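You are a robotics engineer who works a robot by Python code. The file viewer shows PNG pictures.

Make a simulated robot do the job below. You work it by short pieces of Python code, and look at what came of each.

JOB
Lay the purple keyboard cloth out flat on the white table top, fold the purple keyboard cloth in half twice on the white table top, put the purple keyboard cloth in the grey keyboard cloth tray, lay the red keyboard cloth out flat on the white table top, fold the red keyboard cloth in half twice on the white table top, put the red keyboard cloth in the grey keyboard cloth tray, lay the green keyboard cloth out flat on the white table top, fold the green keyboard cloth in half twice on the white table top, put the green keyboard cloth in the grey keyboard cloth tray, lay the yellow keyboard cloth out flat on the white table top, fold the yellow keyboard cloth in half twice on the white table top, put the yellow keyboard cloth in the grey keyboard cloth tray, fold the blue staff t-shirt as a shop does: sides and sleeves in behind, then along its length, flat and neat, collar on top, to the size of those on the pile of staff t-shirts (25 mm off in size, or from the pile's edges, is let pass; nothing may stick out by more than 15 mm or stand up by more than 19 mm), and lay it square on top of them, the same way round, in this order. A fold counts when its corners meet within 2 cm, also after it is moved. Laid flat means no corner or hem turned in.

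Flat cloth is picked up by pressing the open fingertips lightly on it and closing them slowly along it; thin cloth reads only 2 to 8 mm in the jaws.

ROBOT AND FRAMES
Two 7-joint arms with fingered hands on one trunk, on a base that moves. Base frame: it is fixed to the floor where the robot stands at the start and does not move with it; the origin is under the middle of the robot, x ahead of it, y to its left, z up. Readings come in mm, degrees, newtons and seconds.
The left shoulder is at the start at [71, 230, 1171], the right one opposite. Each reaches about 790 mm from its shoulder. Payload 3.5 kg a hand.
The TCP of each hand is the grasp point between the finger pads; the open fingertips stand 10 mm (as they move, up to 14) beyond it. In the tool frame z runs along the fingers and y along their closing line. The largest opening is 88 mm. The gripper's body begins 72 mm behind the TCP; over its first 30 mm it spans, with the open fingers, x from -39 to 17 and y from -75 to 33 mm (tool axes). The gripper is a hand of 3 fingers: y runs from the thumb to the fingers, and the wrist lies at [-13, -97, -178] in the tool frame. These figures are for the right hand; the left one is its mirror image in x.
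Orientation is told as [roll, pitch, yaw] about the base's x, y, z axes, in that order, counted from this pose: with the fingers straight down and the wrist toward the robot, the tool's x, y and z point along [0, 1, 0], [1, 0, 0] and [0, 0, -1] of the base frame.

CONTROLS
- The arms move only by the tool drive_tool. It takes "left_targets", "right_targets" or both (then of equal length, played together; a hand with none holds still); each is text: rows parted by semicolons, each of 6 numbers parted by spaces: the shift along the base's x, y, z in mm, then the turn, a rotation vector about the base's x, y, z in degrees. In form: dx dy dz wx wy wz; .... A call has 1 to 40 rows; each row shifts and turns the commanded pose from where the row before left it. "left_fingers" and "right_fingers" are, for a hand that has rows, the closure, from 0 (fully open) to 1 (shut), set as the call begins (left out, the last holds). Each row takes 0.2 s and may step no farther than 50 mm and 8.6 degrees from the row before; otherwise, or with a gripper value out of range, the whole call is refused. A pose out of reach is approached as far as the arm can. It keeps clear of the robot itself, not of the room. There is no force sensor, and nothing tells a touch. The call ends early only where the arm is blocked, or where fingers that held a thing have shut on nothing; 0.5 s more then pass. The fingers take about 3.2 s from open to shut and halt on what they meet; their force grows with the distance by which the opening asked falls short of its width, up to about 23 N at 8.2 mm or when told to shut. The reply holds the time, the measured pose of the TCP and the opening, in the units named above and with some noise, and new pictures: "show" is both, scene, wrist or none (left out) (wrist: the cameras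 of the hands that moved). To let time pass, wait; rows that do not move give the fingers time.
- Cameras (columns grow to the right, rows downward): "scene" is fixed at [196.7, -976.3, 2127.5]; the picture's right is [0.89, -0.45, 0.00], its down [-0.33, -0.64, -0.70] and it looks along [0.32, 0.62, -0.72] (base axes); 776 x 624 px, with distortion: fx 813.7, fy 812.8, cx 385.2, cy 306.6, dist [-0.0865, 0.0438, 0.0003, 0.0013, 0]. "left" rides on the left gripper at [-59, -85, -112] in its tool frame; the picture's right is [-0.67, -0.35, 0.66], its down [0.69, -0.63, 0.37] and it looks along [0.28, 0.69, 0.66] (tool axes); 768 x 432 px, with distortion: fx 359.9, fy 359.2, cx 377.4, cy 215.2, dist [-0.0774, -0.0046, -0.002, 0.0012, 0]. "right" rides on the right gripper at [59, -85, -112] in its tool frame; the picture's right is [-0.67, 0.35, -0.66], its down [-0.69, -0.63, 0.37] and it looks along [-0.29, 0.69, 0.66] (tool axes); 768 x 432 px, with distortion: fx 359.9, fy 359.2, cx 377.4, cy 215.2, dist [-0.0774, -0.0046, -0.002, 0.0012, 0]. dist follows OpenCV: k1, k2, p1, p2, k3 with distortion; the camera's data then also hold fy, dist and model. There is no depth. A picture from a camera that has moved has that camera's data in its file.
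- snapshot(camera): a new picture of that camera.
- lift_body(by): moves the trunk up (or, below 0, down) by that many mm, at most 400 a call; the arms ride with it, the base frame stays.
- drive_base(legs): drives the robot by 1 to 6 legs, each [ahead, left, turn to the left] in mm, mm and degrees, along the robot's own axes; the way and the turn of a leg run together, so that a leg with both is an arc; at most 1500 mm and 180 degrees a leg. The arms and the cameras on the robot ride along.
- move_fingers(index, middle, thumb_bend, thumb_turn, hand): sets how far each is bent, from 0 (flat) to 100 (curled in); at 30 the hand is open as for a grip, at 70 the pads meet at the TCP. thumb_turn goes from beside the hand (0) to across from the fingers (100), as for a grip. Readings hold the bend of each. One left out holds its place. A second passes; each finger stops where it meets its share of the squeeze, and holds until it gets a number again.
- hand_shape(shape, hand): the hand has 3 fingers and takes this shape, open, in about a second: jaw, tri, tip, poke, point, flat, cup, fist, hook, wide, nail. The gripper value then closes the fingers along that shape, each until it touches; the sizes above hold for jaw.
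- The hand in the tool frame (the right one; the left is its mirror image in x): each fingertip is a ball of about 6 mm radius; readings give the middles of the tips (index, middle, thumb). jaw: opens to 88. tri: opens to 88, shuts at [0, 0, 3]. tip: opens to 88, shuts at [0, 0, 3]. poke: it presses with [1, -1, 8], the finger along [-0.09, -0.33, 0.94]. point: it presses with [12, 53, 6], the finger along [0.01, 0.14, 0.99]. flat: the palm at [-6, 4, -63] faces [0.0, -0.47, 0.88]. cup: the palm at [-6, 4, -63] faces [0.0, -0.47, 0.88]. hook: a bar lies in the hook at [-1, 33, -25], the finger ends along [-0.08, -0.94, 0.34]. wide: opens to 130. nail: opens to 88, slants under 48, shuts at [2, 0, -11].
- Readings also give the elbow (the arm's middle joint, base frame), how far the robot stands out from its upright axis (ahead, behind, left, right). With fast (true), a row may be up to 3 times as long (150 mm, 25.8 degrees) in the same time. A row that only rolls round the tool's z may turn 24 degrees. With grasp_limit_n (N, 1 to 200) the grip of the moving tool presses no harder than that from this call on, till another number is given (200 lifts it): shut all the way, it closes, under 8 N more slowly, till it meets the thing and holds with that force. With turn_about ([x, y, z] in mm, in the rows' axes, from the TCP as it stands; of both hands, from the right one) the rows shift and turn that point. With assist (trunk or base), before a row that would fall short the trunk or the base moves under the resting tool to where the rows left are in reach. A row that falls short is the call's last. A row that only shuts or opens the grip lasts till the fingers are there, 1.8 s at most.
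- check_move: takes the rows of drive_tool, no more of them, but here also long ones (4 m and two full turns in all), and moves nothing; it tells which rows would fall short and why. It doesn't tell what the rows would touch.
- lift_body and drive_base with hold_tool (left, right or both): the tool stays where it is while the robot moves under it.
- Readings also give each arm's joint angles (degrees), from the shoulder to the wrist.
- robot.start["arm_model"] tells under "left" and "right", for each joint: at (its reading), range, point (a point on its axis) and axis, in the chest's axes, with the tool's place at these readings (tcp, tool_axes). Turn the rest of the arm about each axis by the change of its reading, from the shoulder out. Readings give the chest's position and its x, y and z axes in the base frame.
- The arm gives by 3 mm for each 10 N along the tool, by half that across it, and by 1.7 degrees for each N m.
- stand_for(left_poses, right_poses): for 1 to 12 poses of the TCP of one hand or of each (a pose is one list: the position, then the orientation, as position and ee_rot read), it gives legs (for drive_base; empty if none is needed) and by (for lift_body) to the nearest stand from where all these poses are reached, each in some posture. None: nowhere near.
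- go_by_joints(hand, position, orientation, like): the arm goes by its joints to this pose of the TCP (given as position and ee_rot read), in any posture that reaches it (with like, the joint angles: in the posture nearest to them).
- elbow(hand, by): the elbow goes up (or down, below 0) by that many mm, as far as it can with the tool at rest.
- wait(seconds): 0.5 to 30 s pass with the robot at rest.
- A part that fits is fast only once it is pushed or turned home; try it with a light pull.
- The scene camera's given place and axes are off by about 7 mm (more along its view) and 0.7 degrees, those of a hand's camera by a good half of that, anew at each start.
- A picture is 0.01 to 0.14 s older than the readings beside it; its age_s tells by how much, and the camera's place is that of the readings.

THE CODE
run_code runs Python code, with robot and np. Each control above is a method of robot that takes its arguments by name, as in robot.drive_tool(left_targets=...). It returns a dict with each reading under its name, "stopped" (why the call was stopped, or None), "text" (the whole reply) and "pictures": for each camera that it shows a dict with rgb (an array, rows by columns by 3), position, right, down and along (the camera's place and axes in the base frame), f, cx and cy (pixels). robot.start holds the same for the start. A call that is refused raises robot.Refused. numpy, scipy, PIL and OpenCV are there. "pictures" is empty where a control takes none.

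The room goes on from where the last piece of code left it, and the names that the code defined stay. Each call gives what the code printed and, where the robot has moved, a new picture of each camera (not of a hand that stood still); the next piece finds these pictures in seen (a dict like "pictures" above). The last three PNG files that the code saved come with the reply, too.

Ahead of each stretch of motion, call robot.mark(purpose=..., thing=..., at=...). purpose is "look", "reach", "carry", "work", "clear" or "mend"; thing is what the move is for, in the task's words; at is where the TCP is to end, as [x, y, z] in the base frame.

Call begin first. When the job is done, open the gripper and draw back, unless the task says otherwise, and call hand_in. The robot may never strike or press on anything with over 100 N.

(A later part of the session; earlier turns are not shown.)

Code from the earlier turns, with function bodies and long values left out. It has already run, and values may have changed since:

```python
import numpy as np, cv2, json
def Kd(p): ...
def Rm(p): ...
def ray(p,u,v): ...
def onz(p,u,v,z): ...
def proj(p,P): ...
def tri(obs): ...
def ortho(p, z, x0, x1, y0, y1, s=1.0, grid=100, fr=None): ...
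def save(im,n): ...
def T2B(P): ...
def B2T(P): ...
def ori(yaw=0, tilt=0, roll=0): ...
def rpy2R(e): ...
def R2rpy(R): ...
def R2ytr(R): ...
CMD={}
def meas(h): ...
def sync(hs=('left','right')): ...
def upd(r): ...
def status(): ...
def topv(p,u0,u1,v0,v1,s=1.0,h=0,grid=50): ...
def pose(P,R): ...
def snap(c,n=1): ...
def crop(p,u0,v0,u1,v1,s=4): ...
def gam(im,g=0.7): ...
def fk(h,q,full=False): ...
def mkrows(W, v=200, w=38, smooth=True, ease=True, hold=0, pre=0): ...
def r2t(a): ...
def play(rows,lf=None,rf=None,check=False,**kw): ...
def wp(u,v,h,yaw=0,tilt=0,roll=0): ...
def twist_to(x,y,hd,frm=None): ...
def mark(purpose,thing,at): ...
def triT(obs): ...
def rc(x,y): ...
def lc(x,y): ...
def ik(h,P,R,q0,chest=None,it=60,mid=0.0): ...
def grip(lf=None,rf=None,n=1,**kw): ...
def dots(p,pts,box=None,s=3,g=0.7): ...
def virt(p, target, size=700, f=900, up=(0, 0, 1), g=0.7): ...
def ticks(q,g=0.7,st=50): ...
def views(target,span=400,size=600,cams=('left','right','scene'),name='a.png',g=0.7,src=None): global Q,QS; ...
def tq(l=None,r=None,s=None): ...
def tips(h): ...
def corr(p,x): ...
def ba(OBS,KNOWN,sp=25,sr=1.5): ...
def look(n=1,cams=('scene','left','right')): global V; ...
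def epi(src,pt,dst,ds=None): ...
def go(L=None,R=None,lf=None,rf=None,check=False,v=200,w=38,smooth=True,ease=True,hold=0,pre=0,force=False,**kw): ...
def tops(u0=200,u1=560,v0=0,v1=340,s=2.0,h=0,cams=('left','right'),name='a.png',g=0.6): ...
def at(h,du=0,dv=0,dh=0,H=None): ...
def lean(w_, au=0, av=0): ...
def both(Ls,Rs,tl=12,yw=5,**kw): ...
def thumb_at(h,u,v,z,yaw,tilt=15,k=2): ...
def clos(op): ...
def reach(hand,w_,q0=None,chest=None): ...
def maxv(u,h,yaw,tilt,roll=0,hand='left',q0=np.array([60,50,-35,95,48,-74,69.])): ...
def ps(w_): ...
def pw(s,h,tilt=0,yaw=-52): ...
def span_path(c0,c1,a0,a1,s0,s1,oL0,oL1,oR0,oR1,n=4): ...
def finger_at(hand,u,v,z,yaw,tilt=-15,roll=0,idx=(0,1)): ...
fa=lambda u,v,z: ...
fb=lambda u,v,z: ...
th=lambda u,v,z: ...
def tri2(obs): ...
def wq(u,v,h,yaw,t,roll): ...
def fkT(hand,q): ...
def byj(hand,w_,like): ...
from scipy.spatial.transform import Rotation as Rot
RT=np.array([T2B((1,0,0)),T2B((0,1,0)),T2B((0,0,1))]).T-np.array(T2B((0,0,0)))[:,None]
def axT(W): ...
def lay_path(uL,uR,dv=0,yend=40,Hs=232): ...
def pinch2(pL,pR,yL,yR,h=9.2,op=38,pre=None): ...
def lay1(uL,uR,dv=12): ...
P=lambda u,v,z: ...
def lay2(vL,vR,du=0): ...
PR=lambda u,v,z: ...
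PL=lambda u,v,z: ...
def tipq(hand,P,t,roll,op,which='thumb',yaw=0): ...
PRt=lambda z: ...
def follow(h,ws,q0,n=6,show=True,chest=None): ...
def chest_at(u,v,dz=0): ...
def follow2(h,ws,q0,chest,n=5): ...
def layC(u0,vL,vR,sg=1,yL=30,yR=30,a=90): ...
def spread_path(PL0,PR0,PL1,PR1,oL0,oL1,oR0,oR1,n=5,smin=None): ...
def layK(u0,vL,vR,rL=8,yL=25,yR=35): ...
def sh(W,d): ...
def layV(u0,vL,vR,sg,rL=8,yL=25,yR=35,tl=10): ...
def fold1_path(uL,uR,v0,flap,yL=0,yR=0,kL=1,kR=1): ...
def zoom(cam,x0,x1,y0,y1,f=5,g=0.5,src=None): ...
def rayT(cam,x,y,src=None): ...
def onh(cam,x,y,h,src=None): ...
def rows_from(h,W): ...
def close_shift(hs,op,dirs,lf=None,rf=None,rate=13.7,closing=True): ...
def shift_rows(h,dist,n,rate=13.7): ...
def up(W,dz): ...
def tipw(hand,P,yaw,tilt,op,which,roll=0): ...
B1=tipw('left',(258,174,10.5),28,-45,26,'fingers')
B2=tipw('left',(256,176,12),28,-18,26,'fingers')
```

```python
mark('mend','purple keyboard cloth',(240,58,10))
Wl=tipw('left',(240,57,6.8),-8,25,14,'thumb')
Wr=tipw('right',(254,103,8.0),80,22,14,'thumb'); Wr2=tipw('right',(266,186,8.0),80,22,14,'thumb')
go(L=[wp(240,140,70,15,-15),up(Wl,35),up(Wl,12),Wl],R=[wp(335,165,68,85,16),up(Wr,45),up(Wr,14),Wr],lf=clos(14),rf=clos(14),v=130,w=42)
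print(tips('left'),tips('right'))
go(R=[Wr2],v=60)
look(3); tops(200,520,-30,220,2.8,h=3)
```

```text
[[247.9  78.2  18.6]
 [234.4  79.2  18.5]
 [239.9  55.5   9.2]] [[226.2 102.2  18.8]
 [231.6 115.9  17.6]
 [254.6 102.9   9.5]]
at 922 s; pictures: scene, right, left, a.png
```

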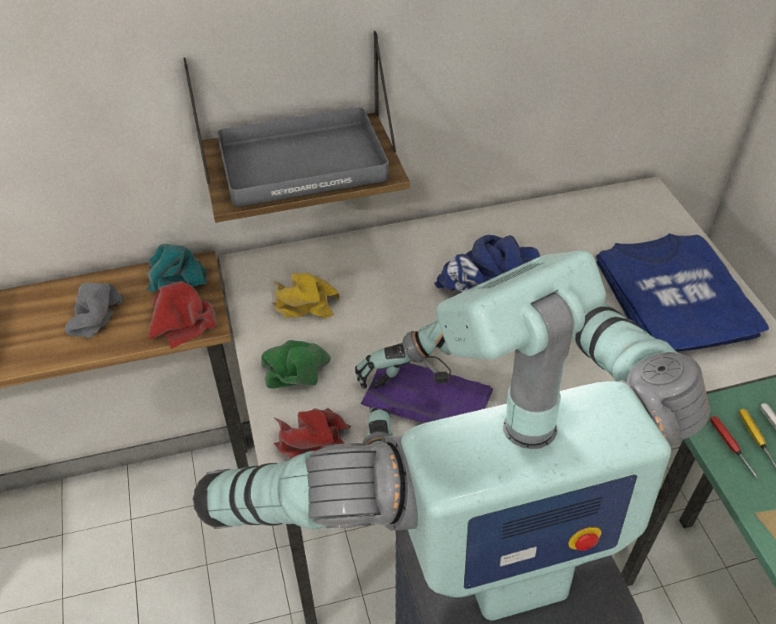

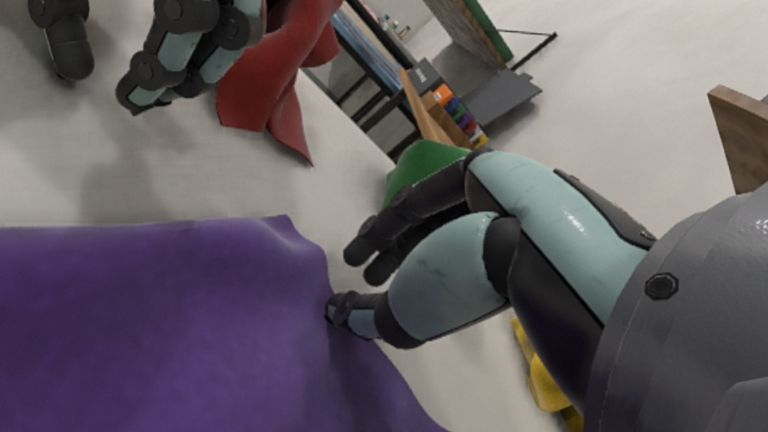

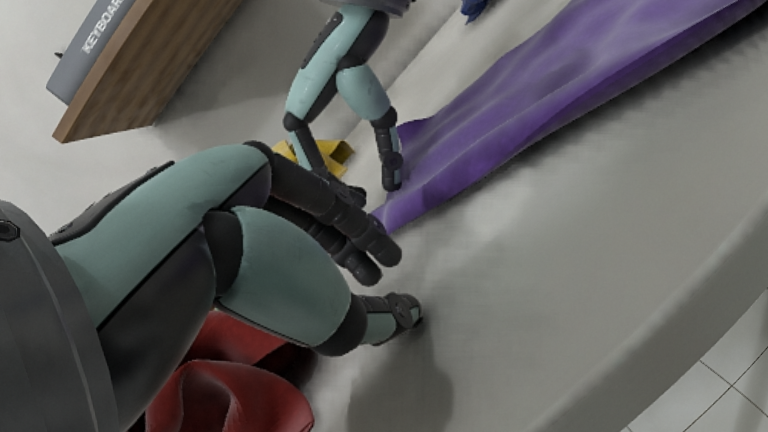

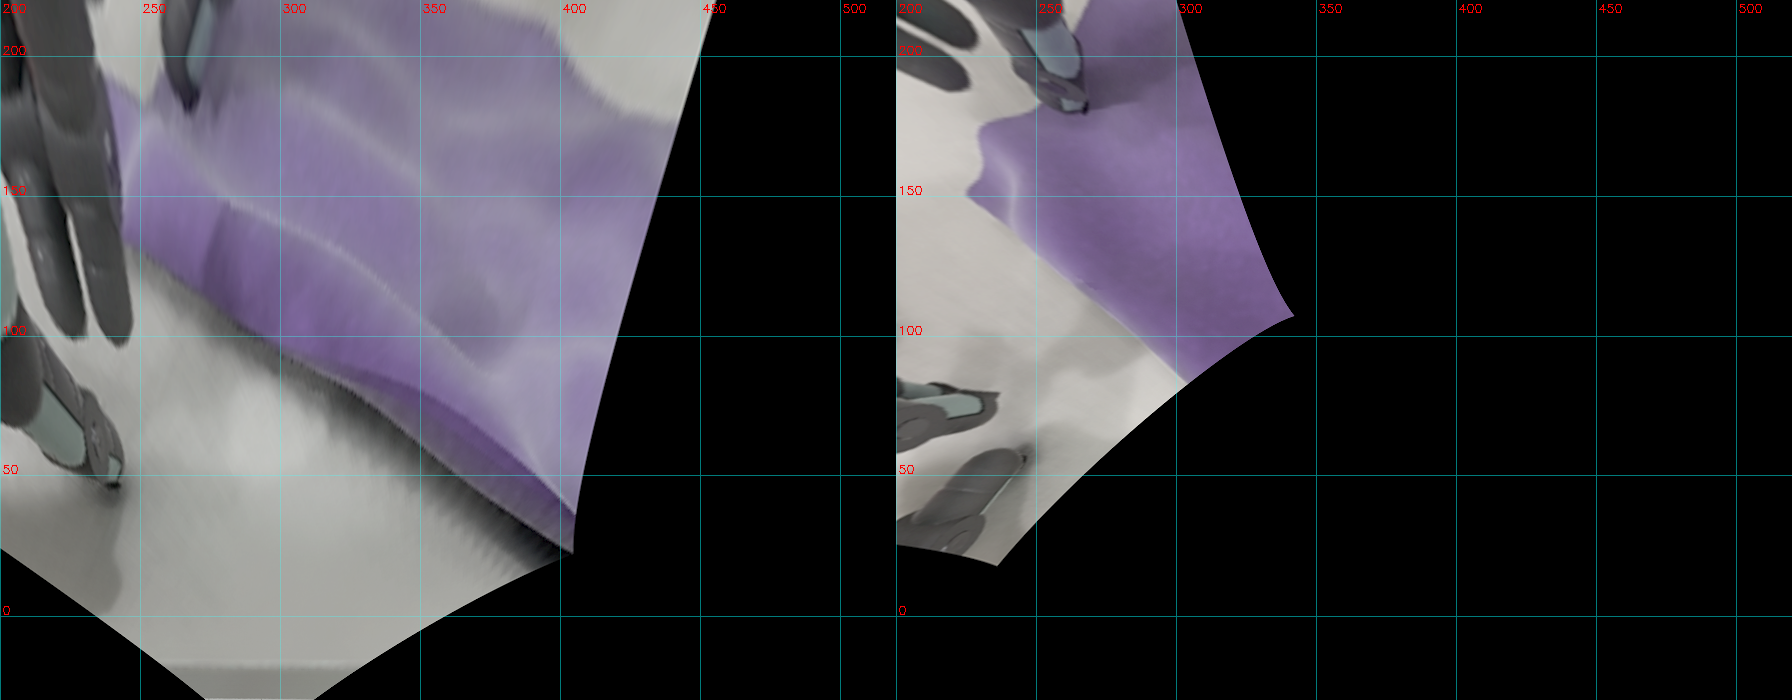

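```python
mark('mend','purple keyboard cloth',(254,105,10))
Wr3=tipw('right',(258,108,8.0),80,22,14,'thumb')
go(L=[up(Wl,30),wp(205,40,85,-15,10)],R=[tipw('right',(265,178,8.0),80,22,14,'thumb'),Wr3],v=75)
go(R=[up(Wr3,14),wp(330,125,70,82,12)],v=110)
look(3); tops(200,520,-30,240,2.8,h=3); views((245,65,10),110,cams=('left','right'),name='b.png')
```

```text
at 926 s; pictures: scene, right, left, a.png, b.png
```

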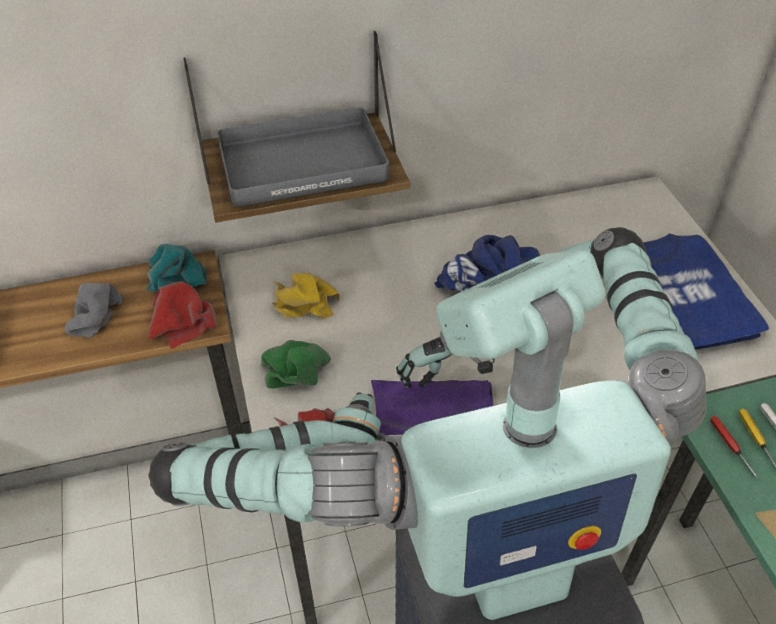

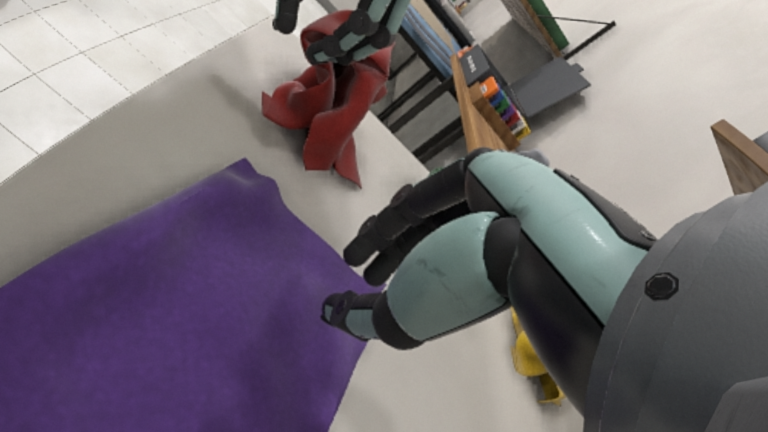

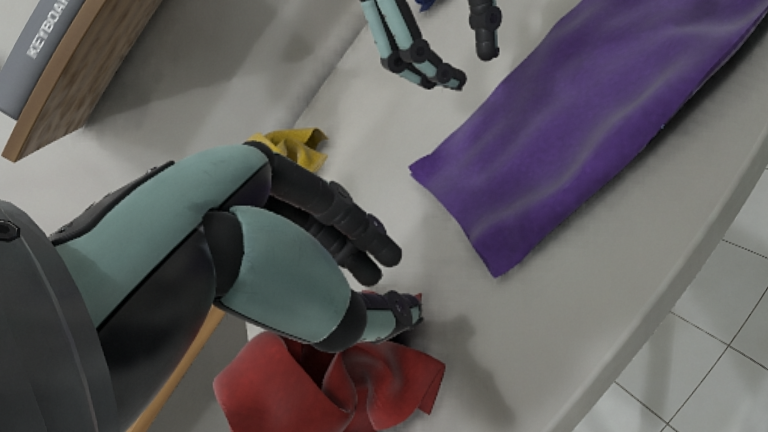

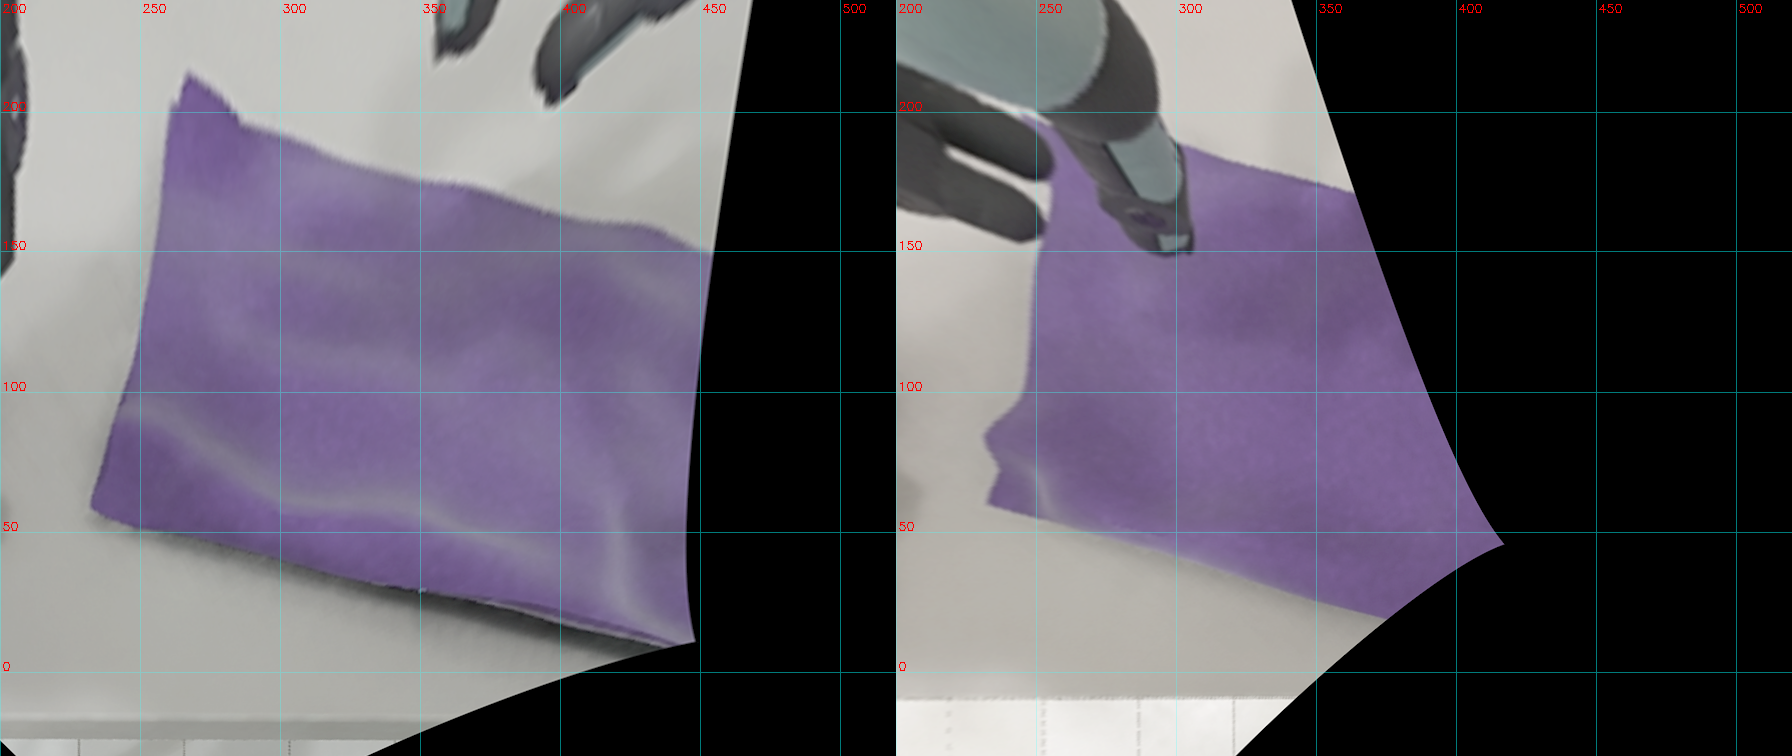

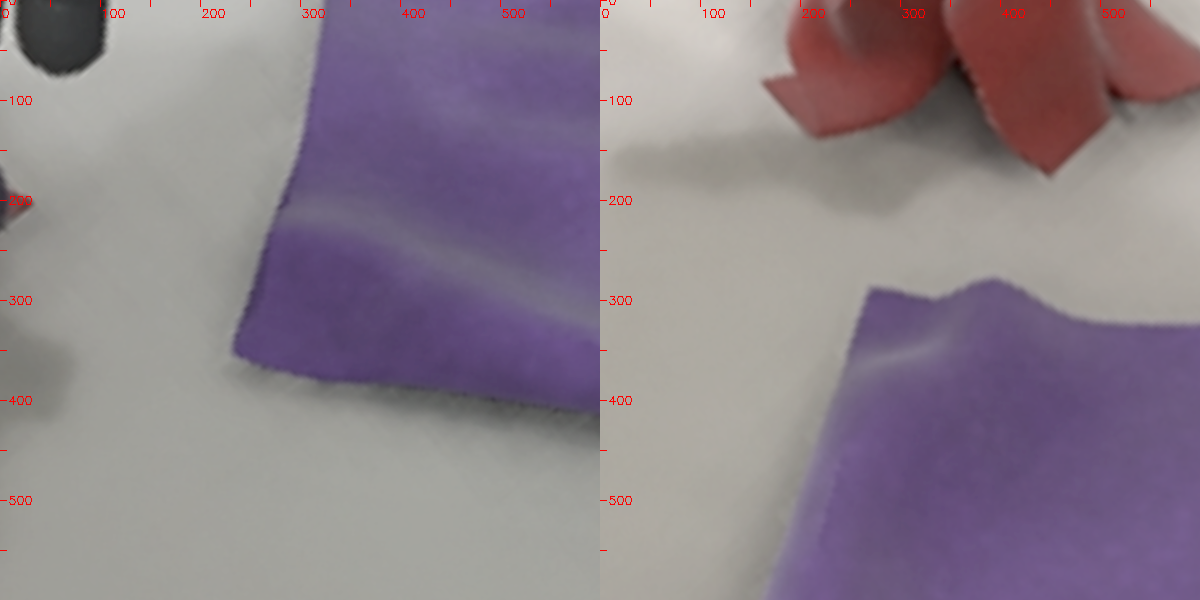

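```python
mark('reach','purple keyboard cloth',(285,190,105))
go(L=[wp(240,110,100,-55,5),wp(285,190,105,-100,1)],R=[wp(385,135,92,80,6),wp(435,140,105,77,1)],lf=clos(44),rf=clos(44),v=160,w=42)
look(4); tops(200,520,-30,240,2.8,h=3); views((262,198,8),80,cams=('left','right'),name='b.png')
```

```text
at 930 s; pictures: scene, right, left, a.png, b.png
```

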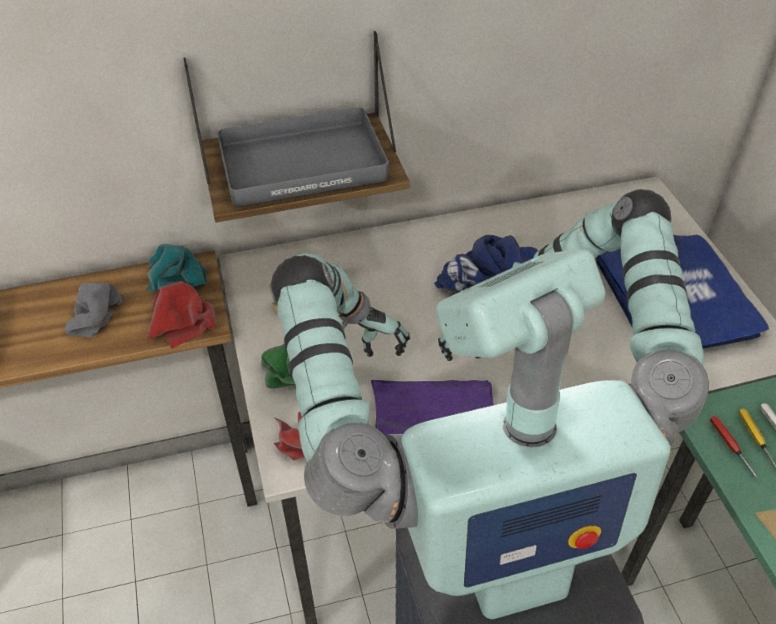

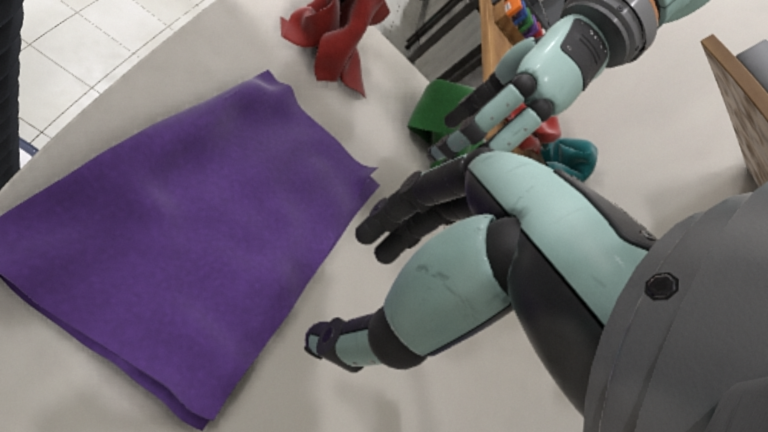

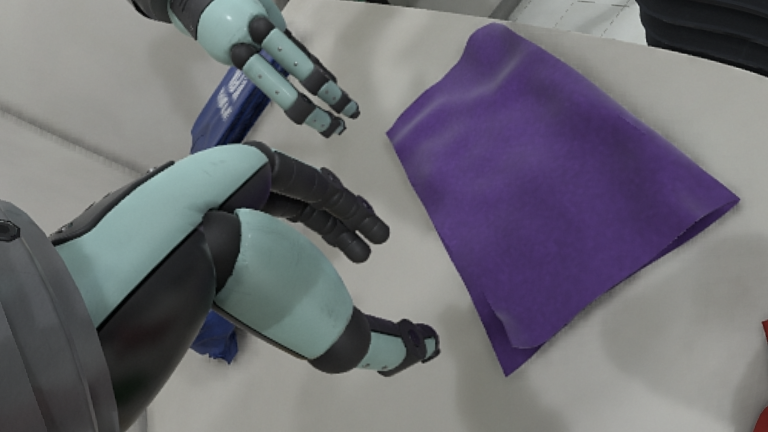

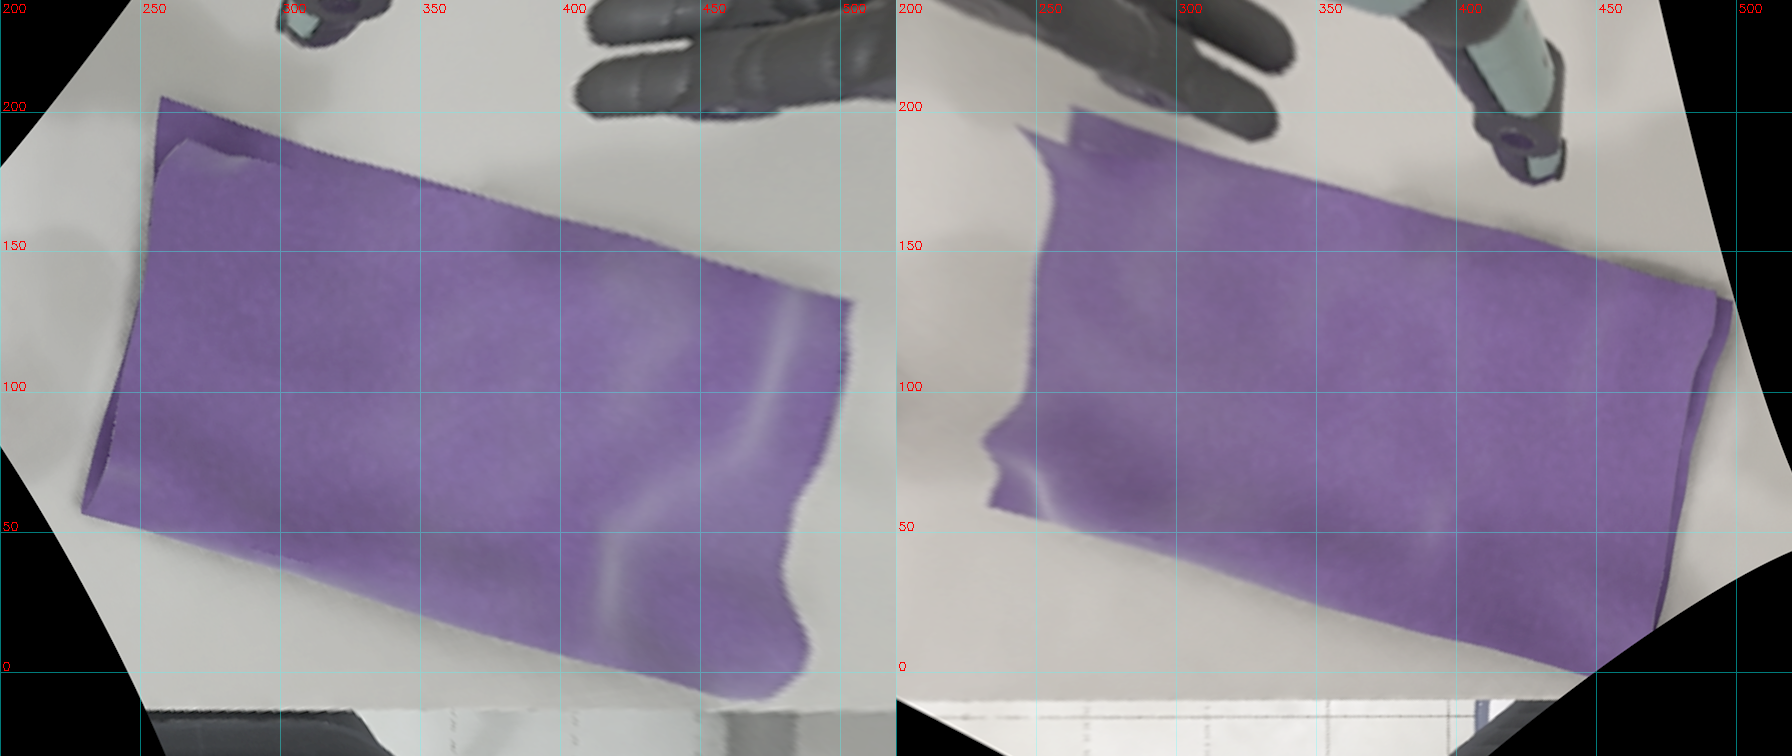

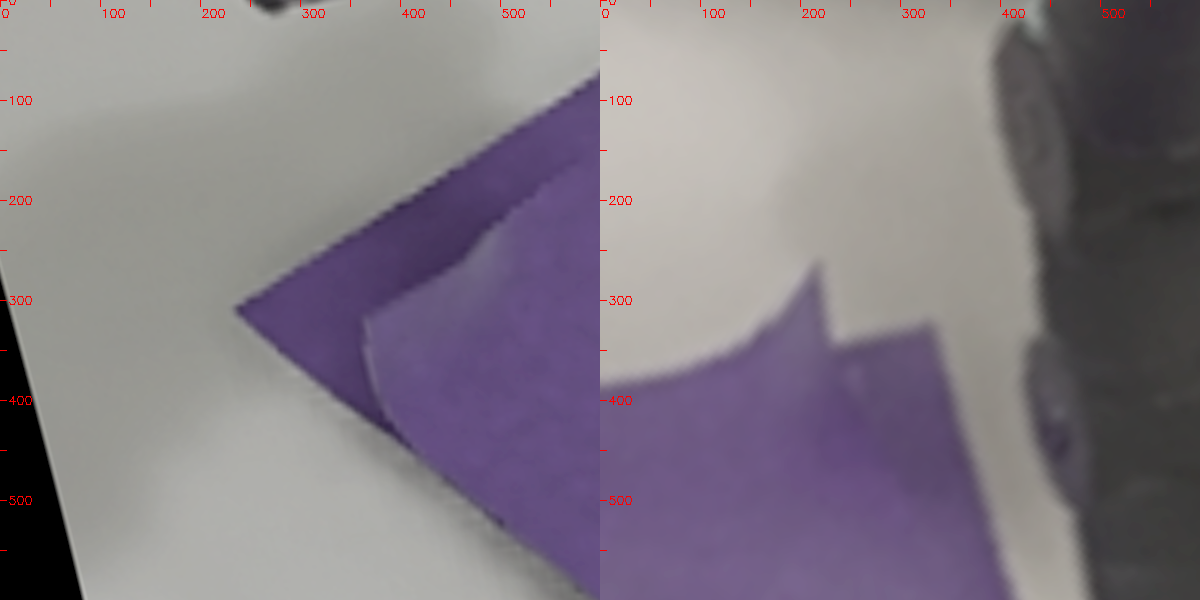

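```python
pL=(375,141.5); pR=(352.7,49.1); yL=-103.5; yR=76.5
mark('reach','purple keyboard cloth',(*pL,10))
L_=[wp(335,165,85,yL,1),wp(*pL,55,yL,1),wp(*pL,22,yL,1),wp(*pL,10,yL,1)]
R_=[wp(385,70,85,yR,1),wp(*pR,55,yR,1),wp(*pR,22,yR,1),wp(*pR,10,yR,1)]
go(L=L_,R=R_,v=130); print(tips('left'),tips('right')); status()
look(2); tops(200,520,-30,240,2.8,h=3)
```

```text
[[402.1 129.3   9.4]
 [405.5 142.1   8.8]
 [348.9 148.2   8.2]] [[325.2  50.9   9.5]
 [329.   64.1   7.8]
 [382.1  42.3   7.6]]
left T [375.7 140.5  11.9] ytr [-103.5    0.9    0. ] open 41.4 err [ 0.7 -1.   1.9] elbow [143.9  30.1 398. ] q [  94.   15. -130.   62.   -1.   38.   63.]
right T [354.3  49.1  11.6] ytr [76.5  1.   0.1] open 42.0 err [1.6 0.  1.6] elbow [654.3  22.3 395. ] q [  87.   35. -118.  104.   26.  -16.   68.]
t 932.4 base [ 345.5 -329.5] 0.1 chest [ 346.  -327.4  415.5] bow 5.3 [-271.0, 184.0] stopped None
at 932 s; pictures: scene, right, left, a.png
```

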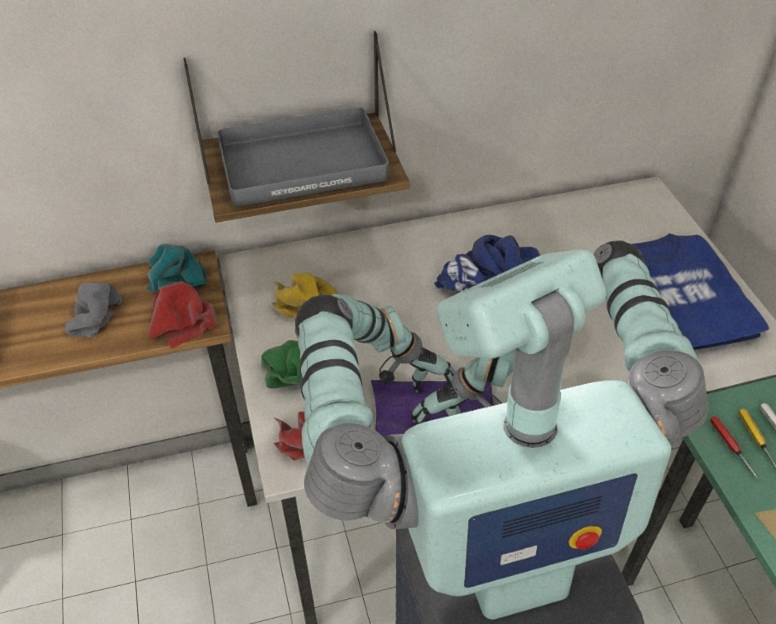

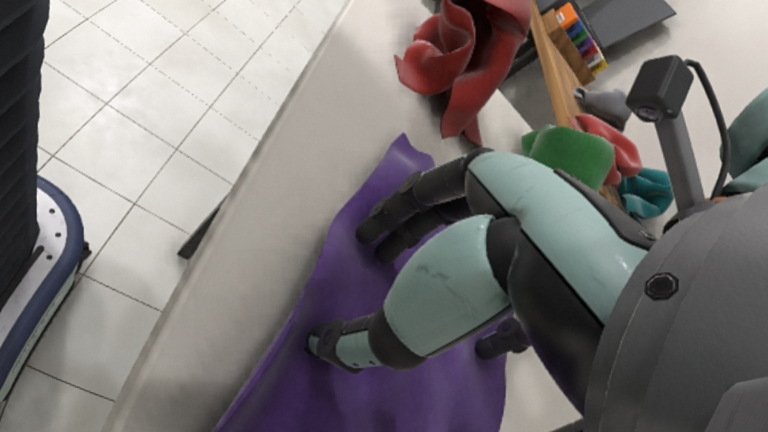

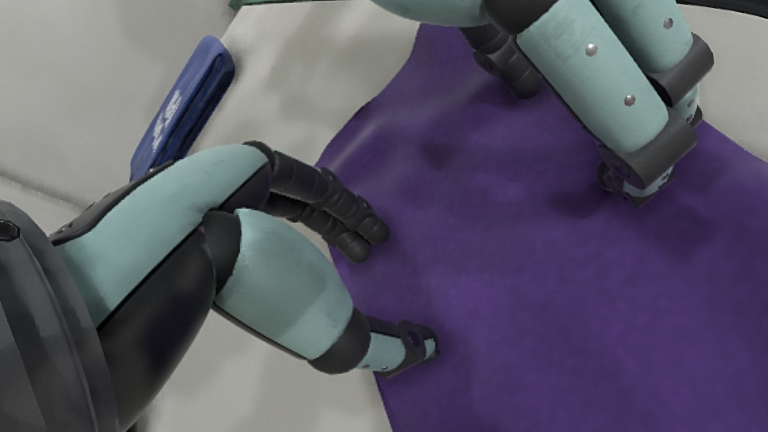

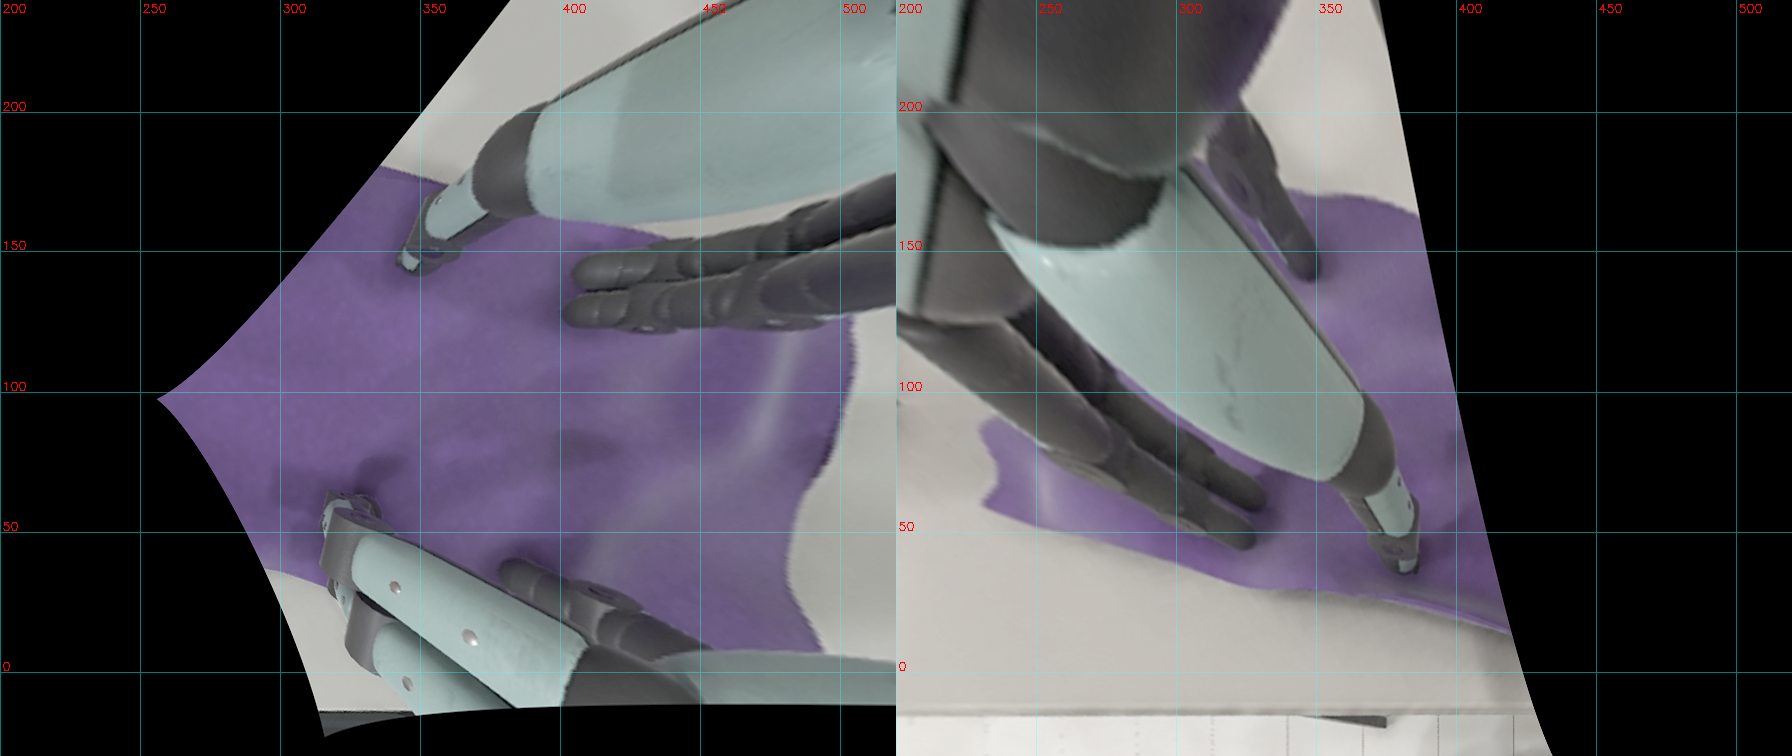

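```python
grip(lf=1.0,rf=1.0)
look(1); tops(200,520,-30,240,2.8,h=3,name='b.png')
mark('work','purple keyboard cloth',(*pL,50))
go(L=[wp(*pL,50,yL,1)],R=[wp(*pR,50,yR,1)],v=70)
def pair(c,az,sep,h,lean,yl,yr):
    # az: azimuth from right hand to left hand; lean>0: fingertips point to the (az+90) side
    e=np.array([np.cos(np.radians(az)),np.sin(np.radians(az))])*sep/2
    out=[]
    for sg,y in((1,yl),(-1,yr)):
        P_,R_=wp(*(np.array(c)+sg*e),h,y,0,0)
        ax=RT@np.array([np.cos(np.radians(az)),np.sin(np.radians(az)),0])
        out.append((P_,Rot.from_rotvec(ax*np.radians(lean)).as_matrix()@R_))
    return out
def pairs(seq,sep):
    W=[pair(c,az,sep,h,lean,az-180,az) for c,az,h,lean in seq]
    return [w[0] for w in W],[w[1] for w in W]
seq=[((362,90),80,105,0),((358,60),105,148,0),((354,5),145,152,0),((352,-45),180,148,0),((352,-52),180,110,0),((352,-40),180,80,3),((352,0),180,76,6),((352,50),180,68,10),((352,95),180,42,12),((352,122),180,25,14)]
Lp,Rp=pairs(seq,96)
print(R2ytr(Lp[-1][1]),R2ytr(Rp[-1][1]))
go(L=Lp,R=Rp,check=True,v=150)
```

```text
[  0. -14.   0.] [180.  14.  -0.]
25 rows: left hand would fall short: row 16 (row 16: joint 4, 7 at its end (1 is at the shoulder); short by 5.0 mm and 3.0 degrees; another posture of the arm reaches the last pose; with assist the robot looks for a place from which the rows are in reach)
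right hand would fall short: row 24, 25 (row 24: the arm is stretched; short by 8.0 mm and 0.0 degrees; the last pose is in reach with the trunk moved by -100.0 mm; with assist the robot looks for a place from which the rows are in reach)
at 936 s; pictures: scene, right, left, b.png
```

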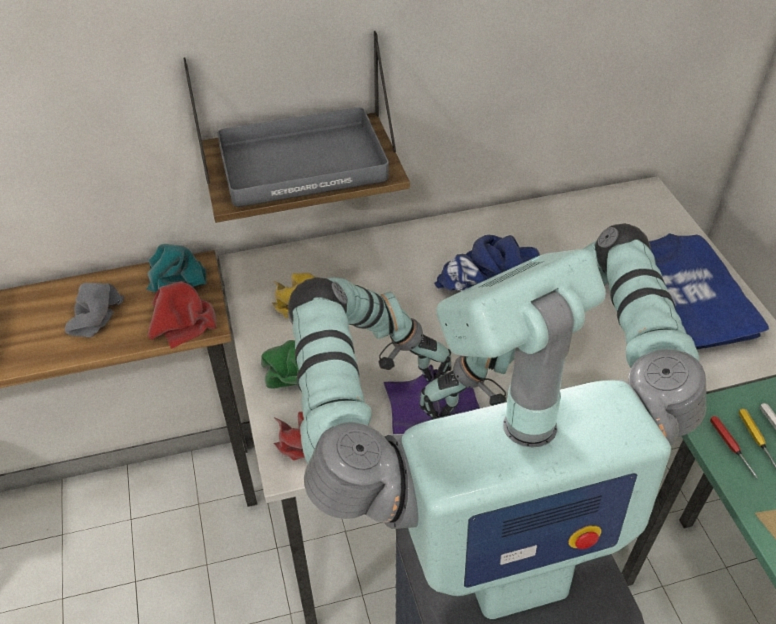

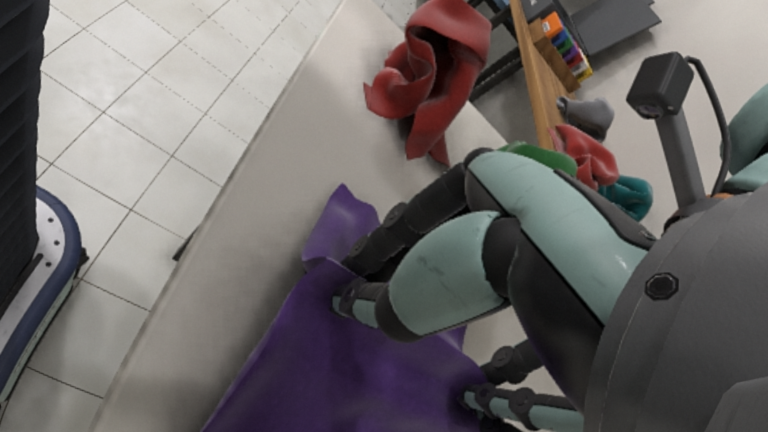

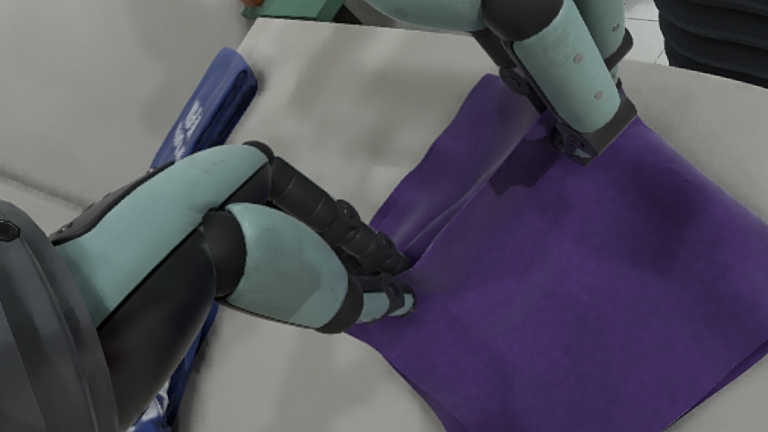

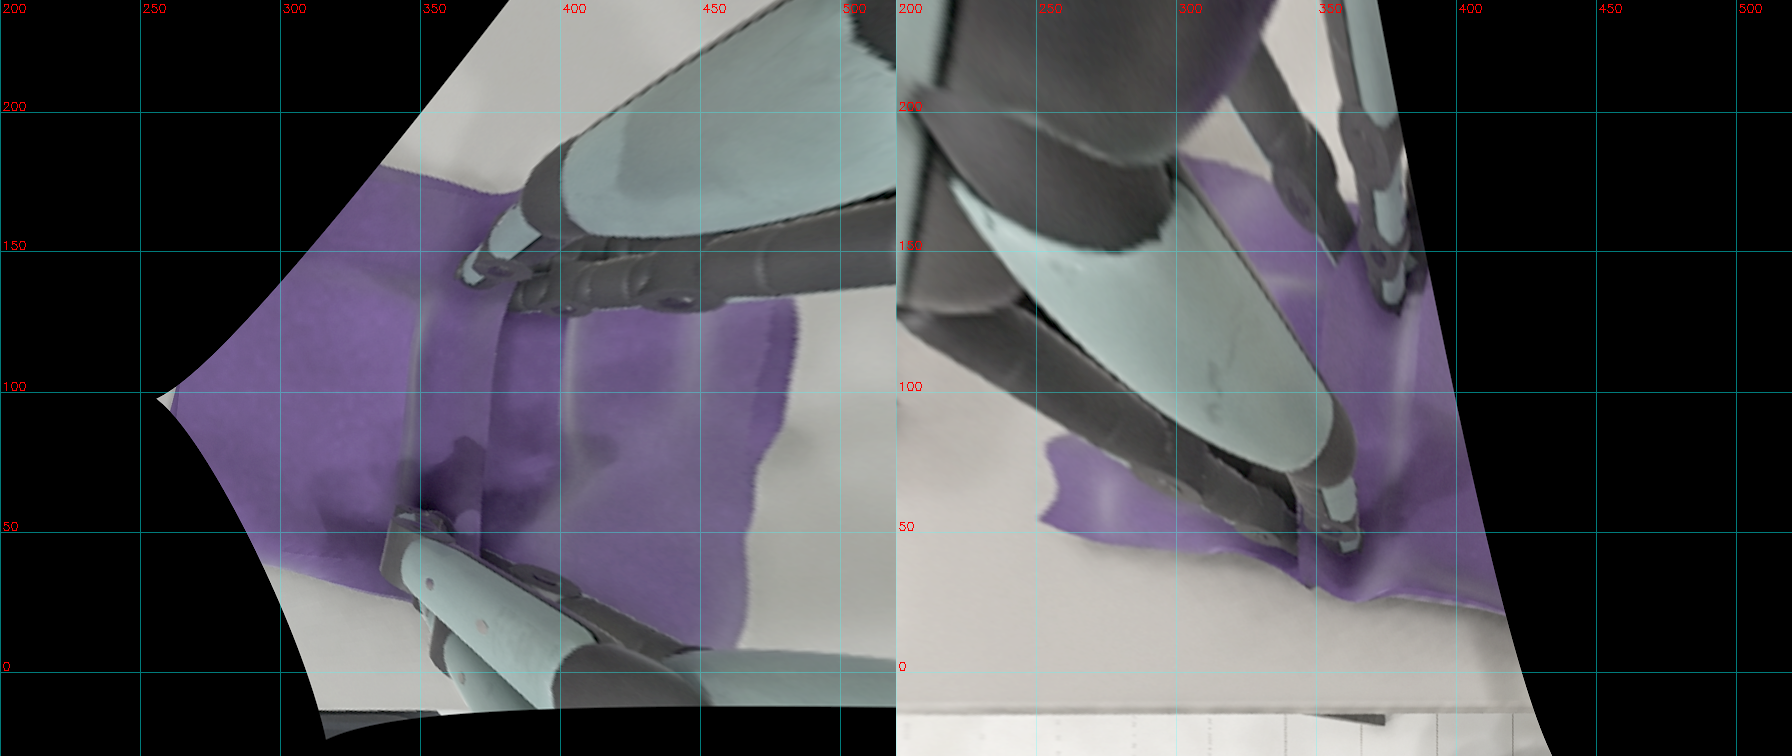

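```python
def pairs2(seq,sep):
    Lq=[pair(c,az,sep,h,ll,az-180,az)[0] for c,az,h,ll,lr in seq]
    Rq=[pair(c,az,sep,h,lr,az-180,az)[1] for c,az,h,ll,lr in seq]
    return Lq,Rq
seq=[((364,90),80,105,0,0),((365,60),105,148,2,0),((368,8),145,152,6,0),((370,-42),180,146,12,4),((370,-48),180,110,12,6),((370,-38),180,80,12,6),((370,0),180,76,14,8),((370,50),180,68,18,9),((370,95),180,42,25,10),((370,120),180,25,30,10)]
Lp,Rp=pairs2(seq,96)
ok=go(L=Lp,R=Rp,check=True,v=150)
if ok:
    mark('work','purple keyboard cloth',Lp[-1])
    go(L=Lp[:4],R=Rp[:4],v=130); status()
```

```text
25 rows: right hand would fall short: row 25 (row 25: the arm is stretched; short by 6.0 mm and 0.0 degrees; the last pose is in reach with the trunk moved by -100.0 mm; with assist the robot looks for a place from which the rows are in reach)
at 936 s; pictures: scene
```

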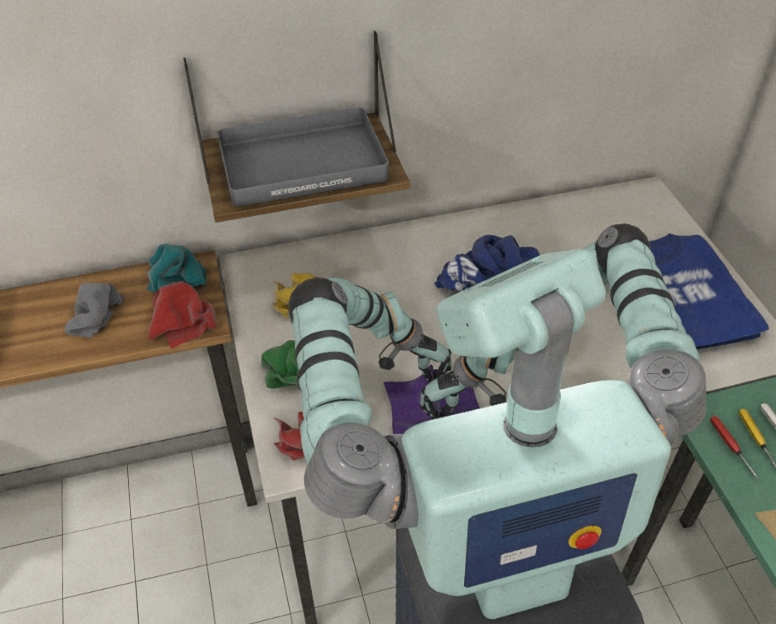

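```python
seq=[((364,90),80,105,0,0),((365,60),105,148,2,0),((368,8),145,152,6,0),((370,-42),180,146,12,4),((370,-48),180,110,12,6),((370,-38),180,80,12,6),((370,0),180,74,14,8),((370,45),180,64,18,9),((370,85),180,41,25,11),((370,109),180,25,30,12)]
Lp,Rp=pairs2(seq,96)
ok=go(L=Lp,R=Rp,check=True,v=150)
if ok:
    mark('work','purple keyboard cloth',Lp[-1])
    go(L=Lp[:4],R=Rp[:4],v=130); status()
    look(2); views((370,-42,80),220)
```

```text
24 rows: every row is in reach
left T [322.2 -41.2 148. ] ytr [  0.3 -11.7   0.1] open 0.0 err [0.2 0.8 2. ] elbow [177. -11. 581.] q [ 128.   20. -120.  135.   77.  -65.  168.]
right T [419.1 -41.3 146. ] ytr [-179.5    4.1    0. ] open 0.0 err [1.1 0.7 0. ] elbow [550.5   5.7 560. ] q [ 122.   24. -134.  107.  -29.   64.   19.]
t 940.2 base [ 345.5 -329.6] 0.1 chest [ 345.8 -327.1  415.4] bow 5.3 [-271.0, 184.0] stopped None
at 941 s; pictures: scene, right, left, a.png
```

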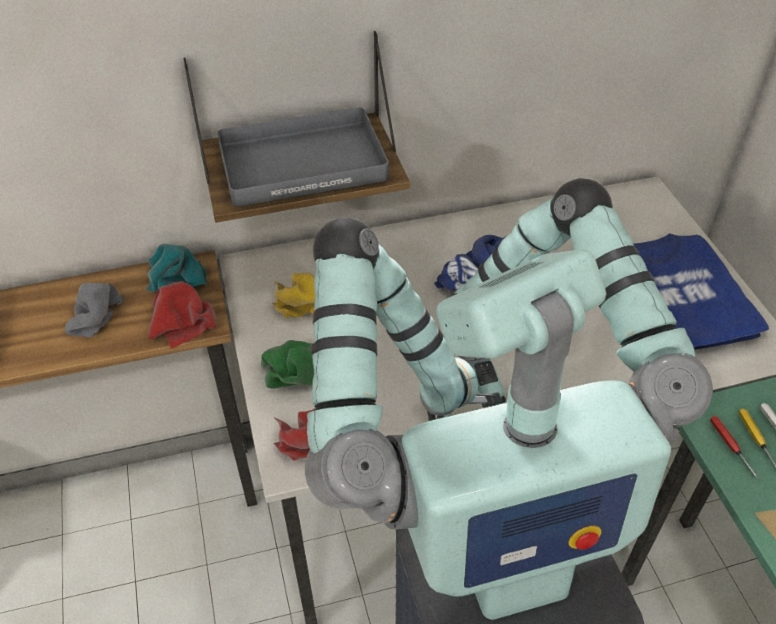

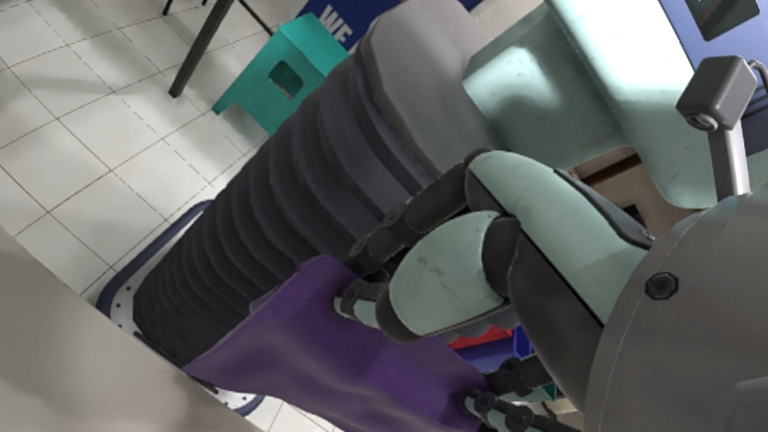

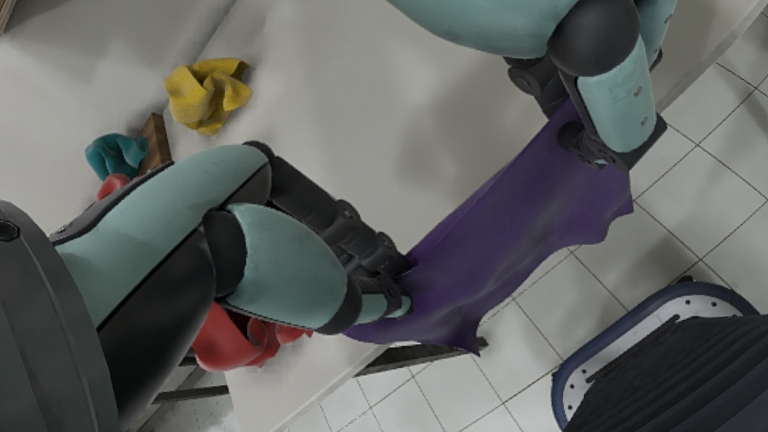

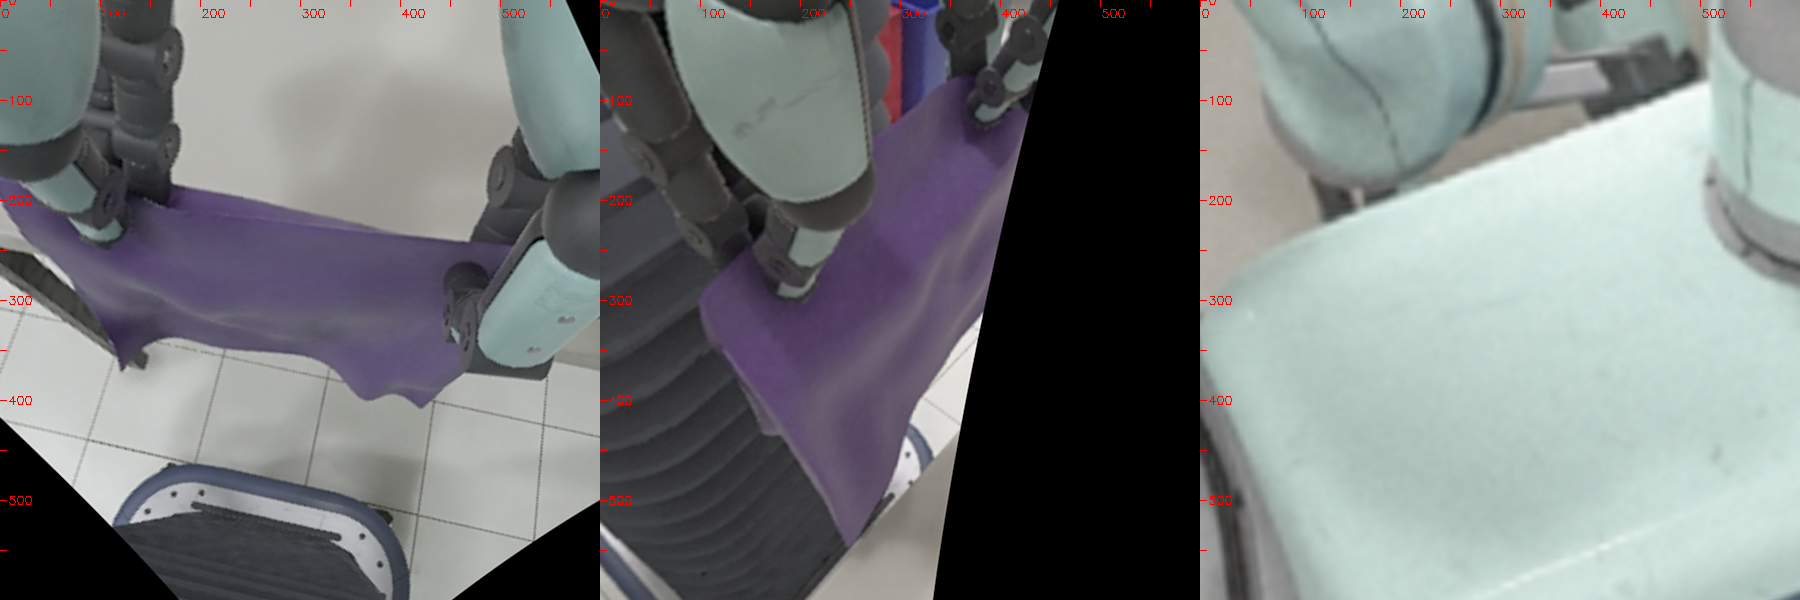

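```python
print([onh('right',185,372,h).round(0) for h in(15,25,35)])
seq=[((370,-56),180,135,16,4),((370,-56),180,105,15,6),((370,-42),180,80,13,6),((370,0),180,74,14,8),((370,45),180,64,18,9),((370,85),180,41,25,11),((370,109),180,25,30,12)]
Lp,Rp=pairs2(seq,96)
go(L=Lp,R=Rp,v=100); status()
look(3); tops(260,480,-50,150,4,h=4)
```

```text
[array([431., -12.,  15.]), array([433.,  -9.,  25.]), array([435.,  -7.,  35.])]
left T [321.5 108.1  26.8] ytr [  0.6 -30.3   0.2] open 0.0 err [-0.5 -0.9  1.8] elbow [109.5  33.1 423. ] q [  96.   24. -116.   85.  103.  -54.   98.]
right T [416.6 110.4  27.2] ytr [-179.8   12.1   -0.2] open 0.0 err [-1.4  1.4  2.2] elbow [493.9  -7.2 302. ] q [  76.    1.  -90.   13. -117.  141.  -30.]
t 945.2 base [ 345.5 -329.5] 0.1 chest [ 344.9 -326.1  414.7] bow 5.4 [-271.0, 184.0] stopped None
at 945 s; pictures: scene, right, left, a.png
```

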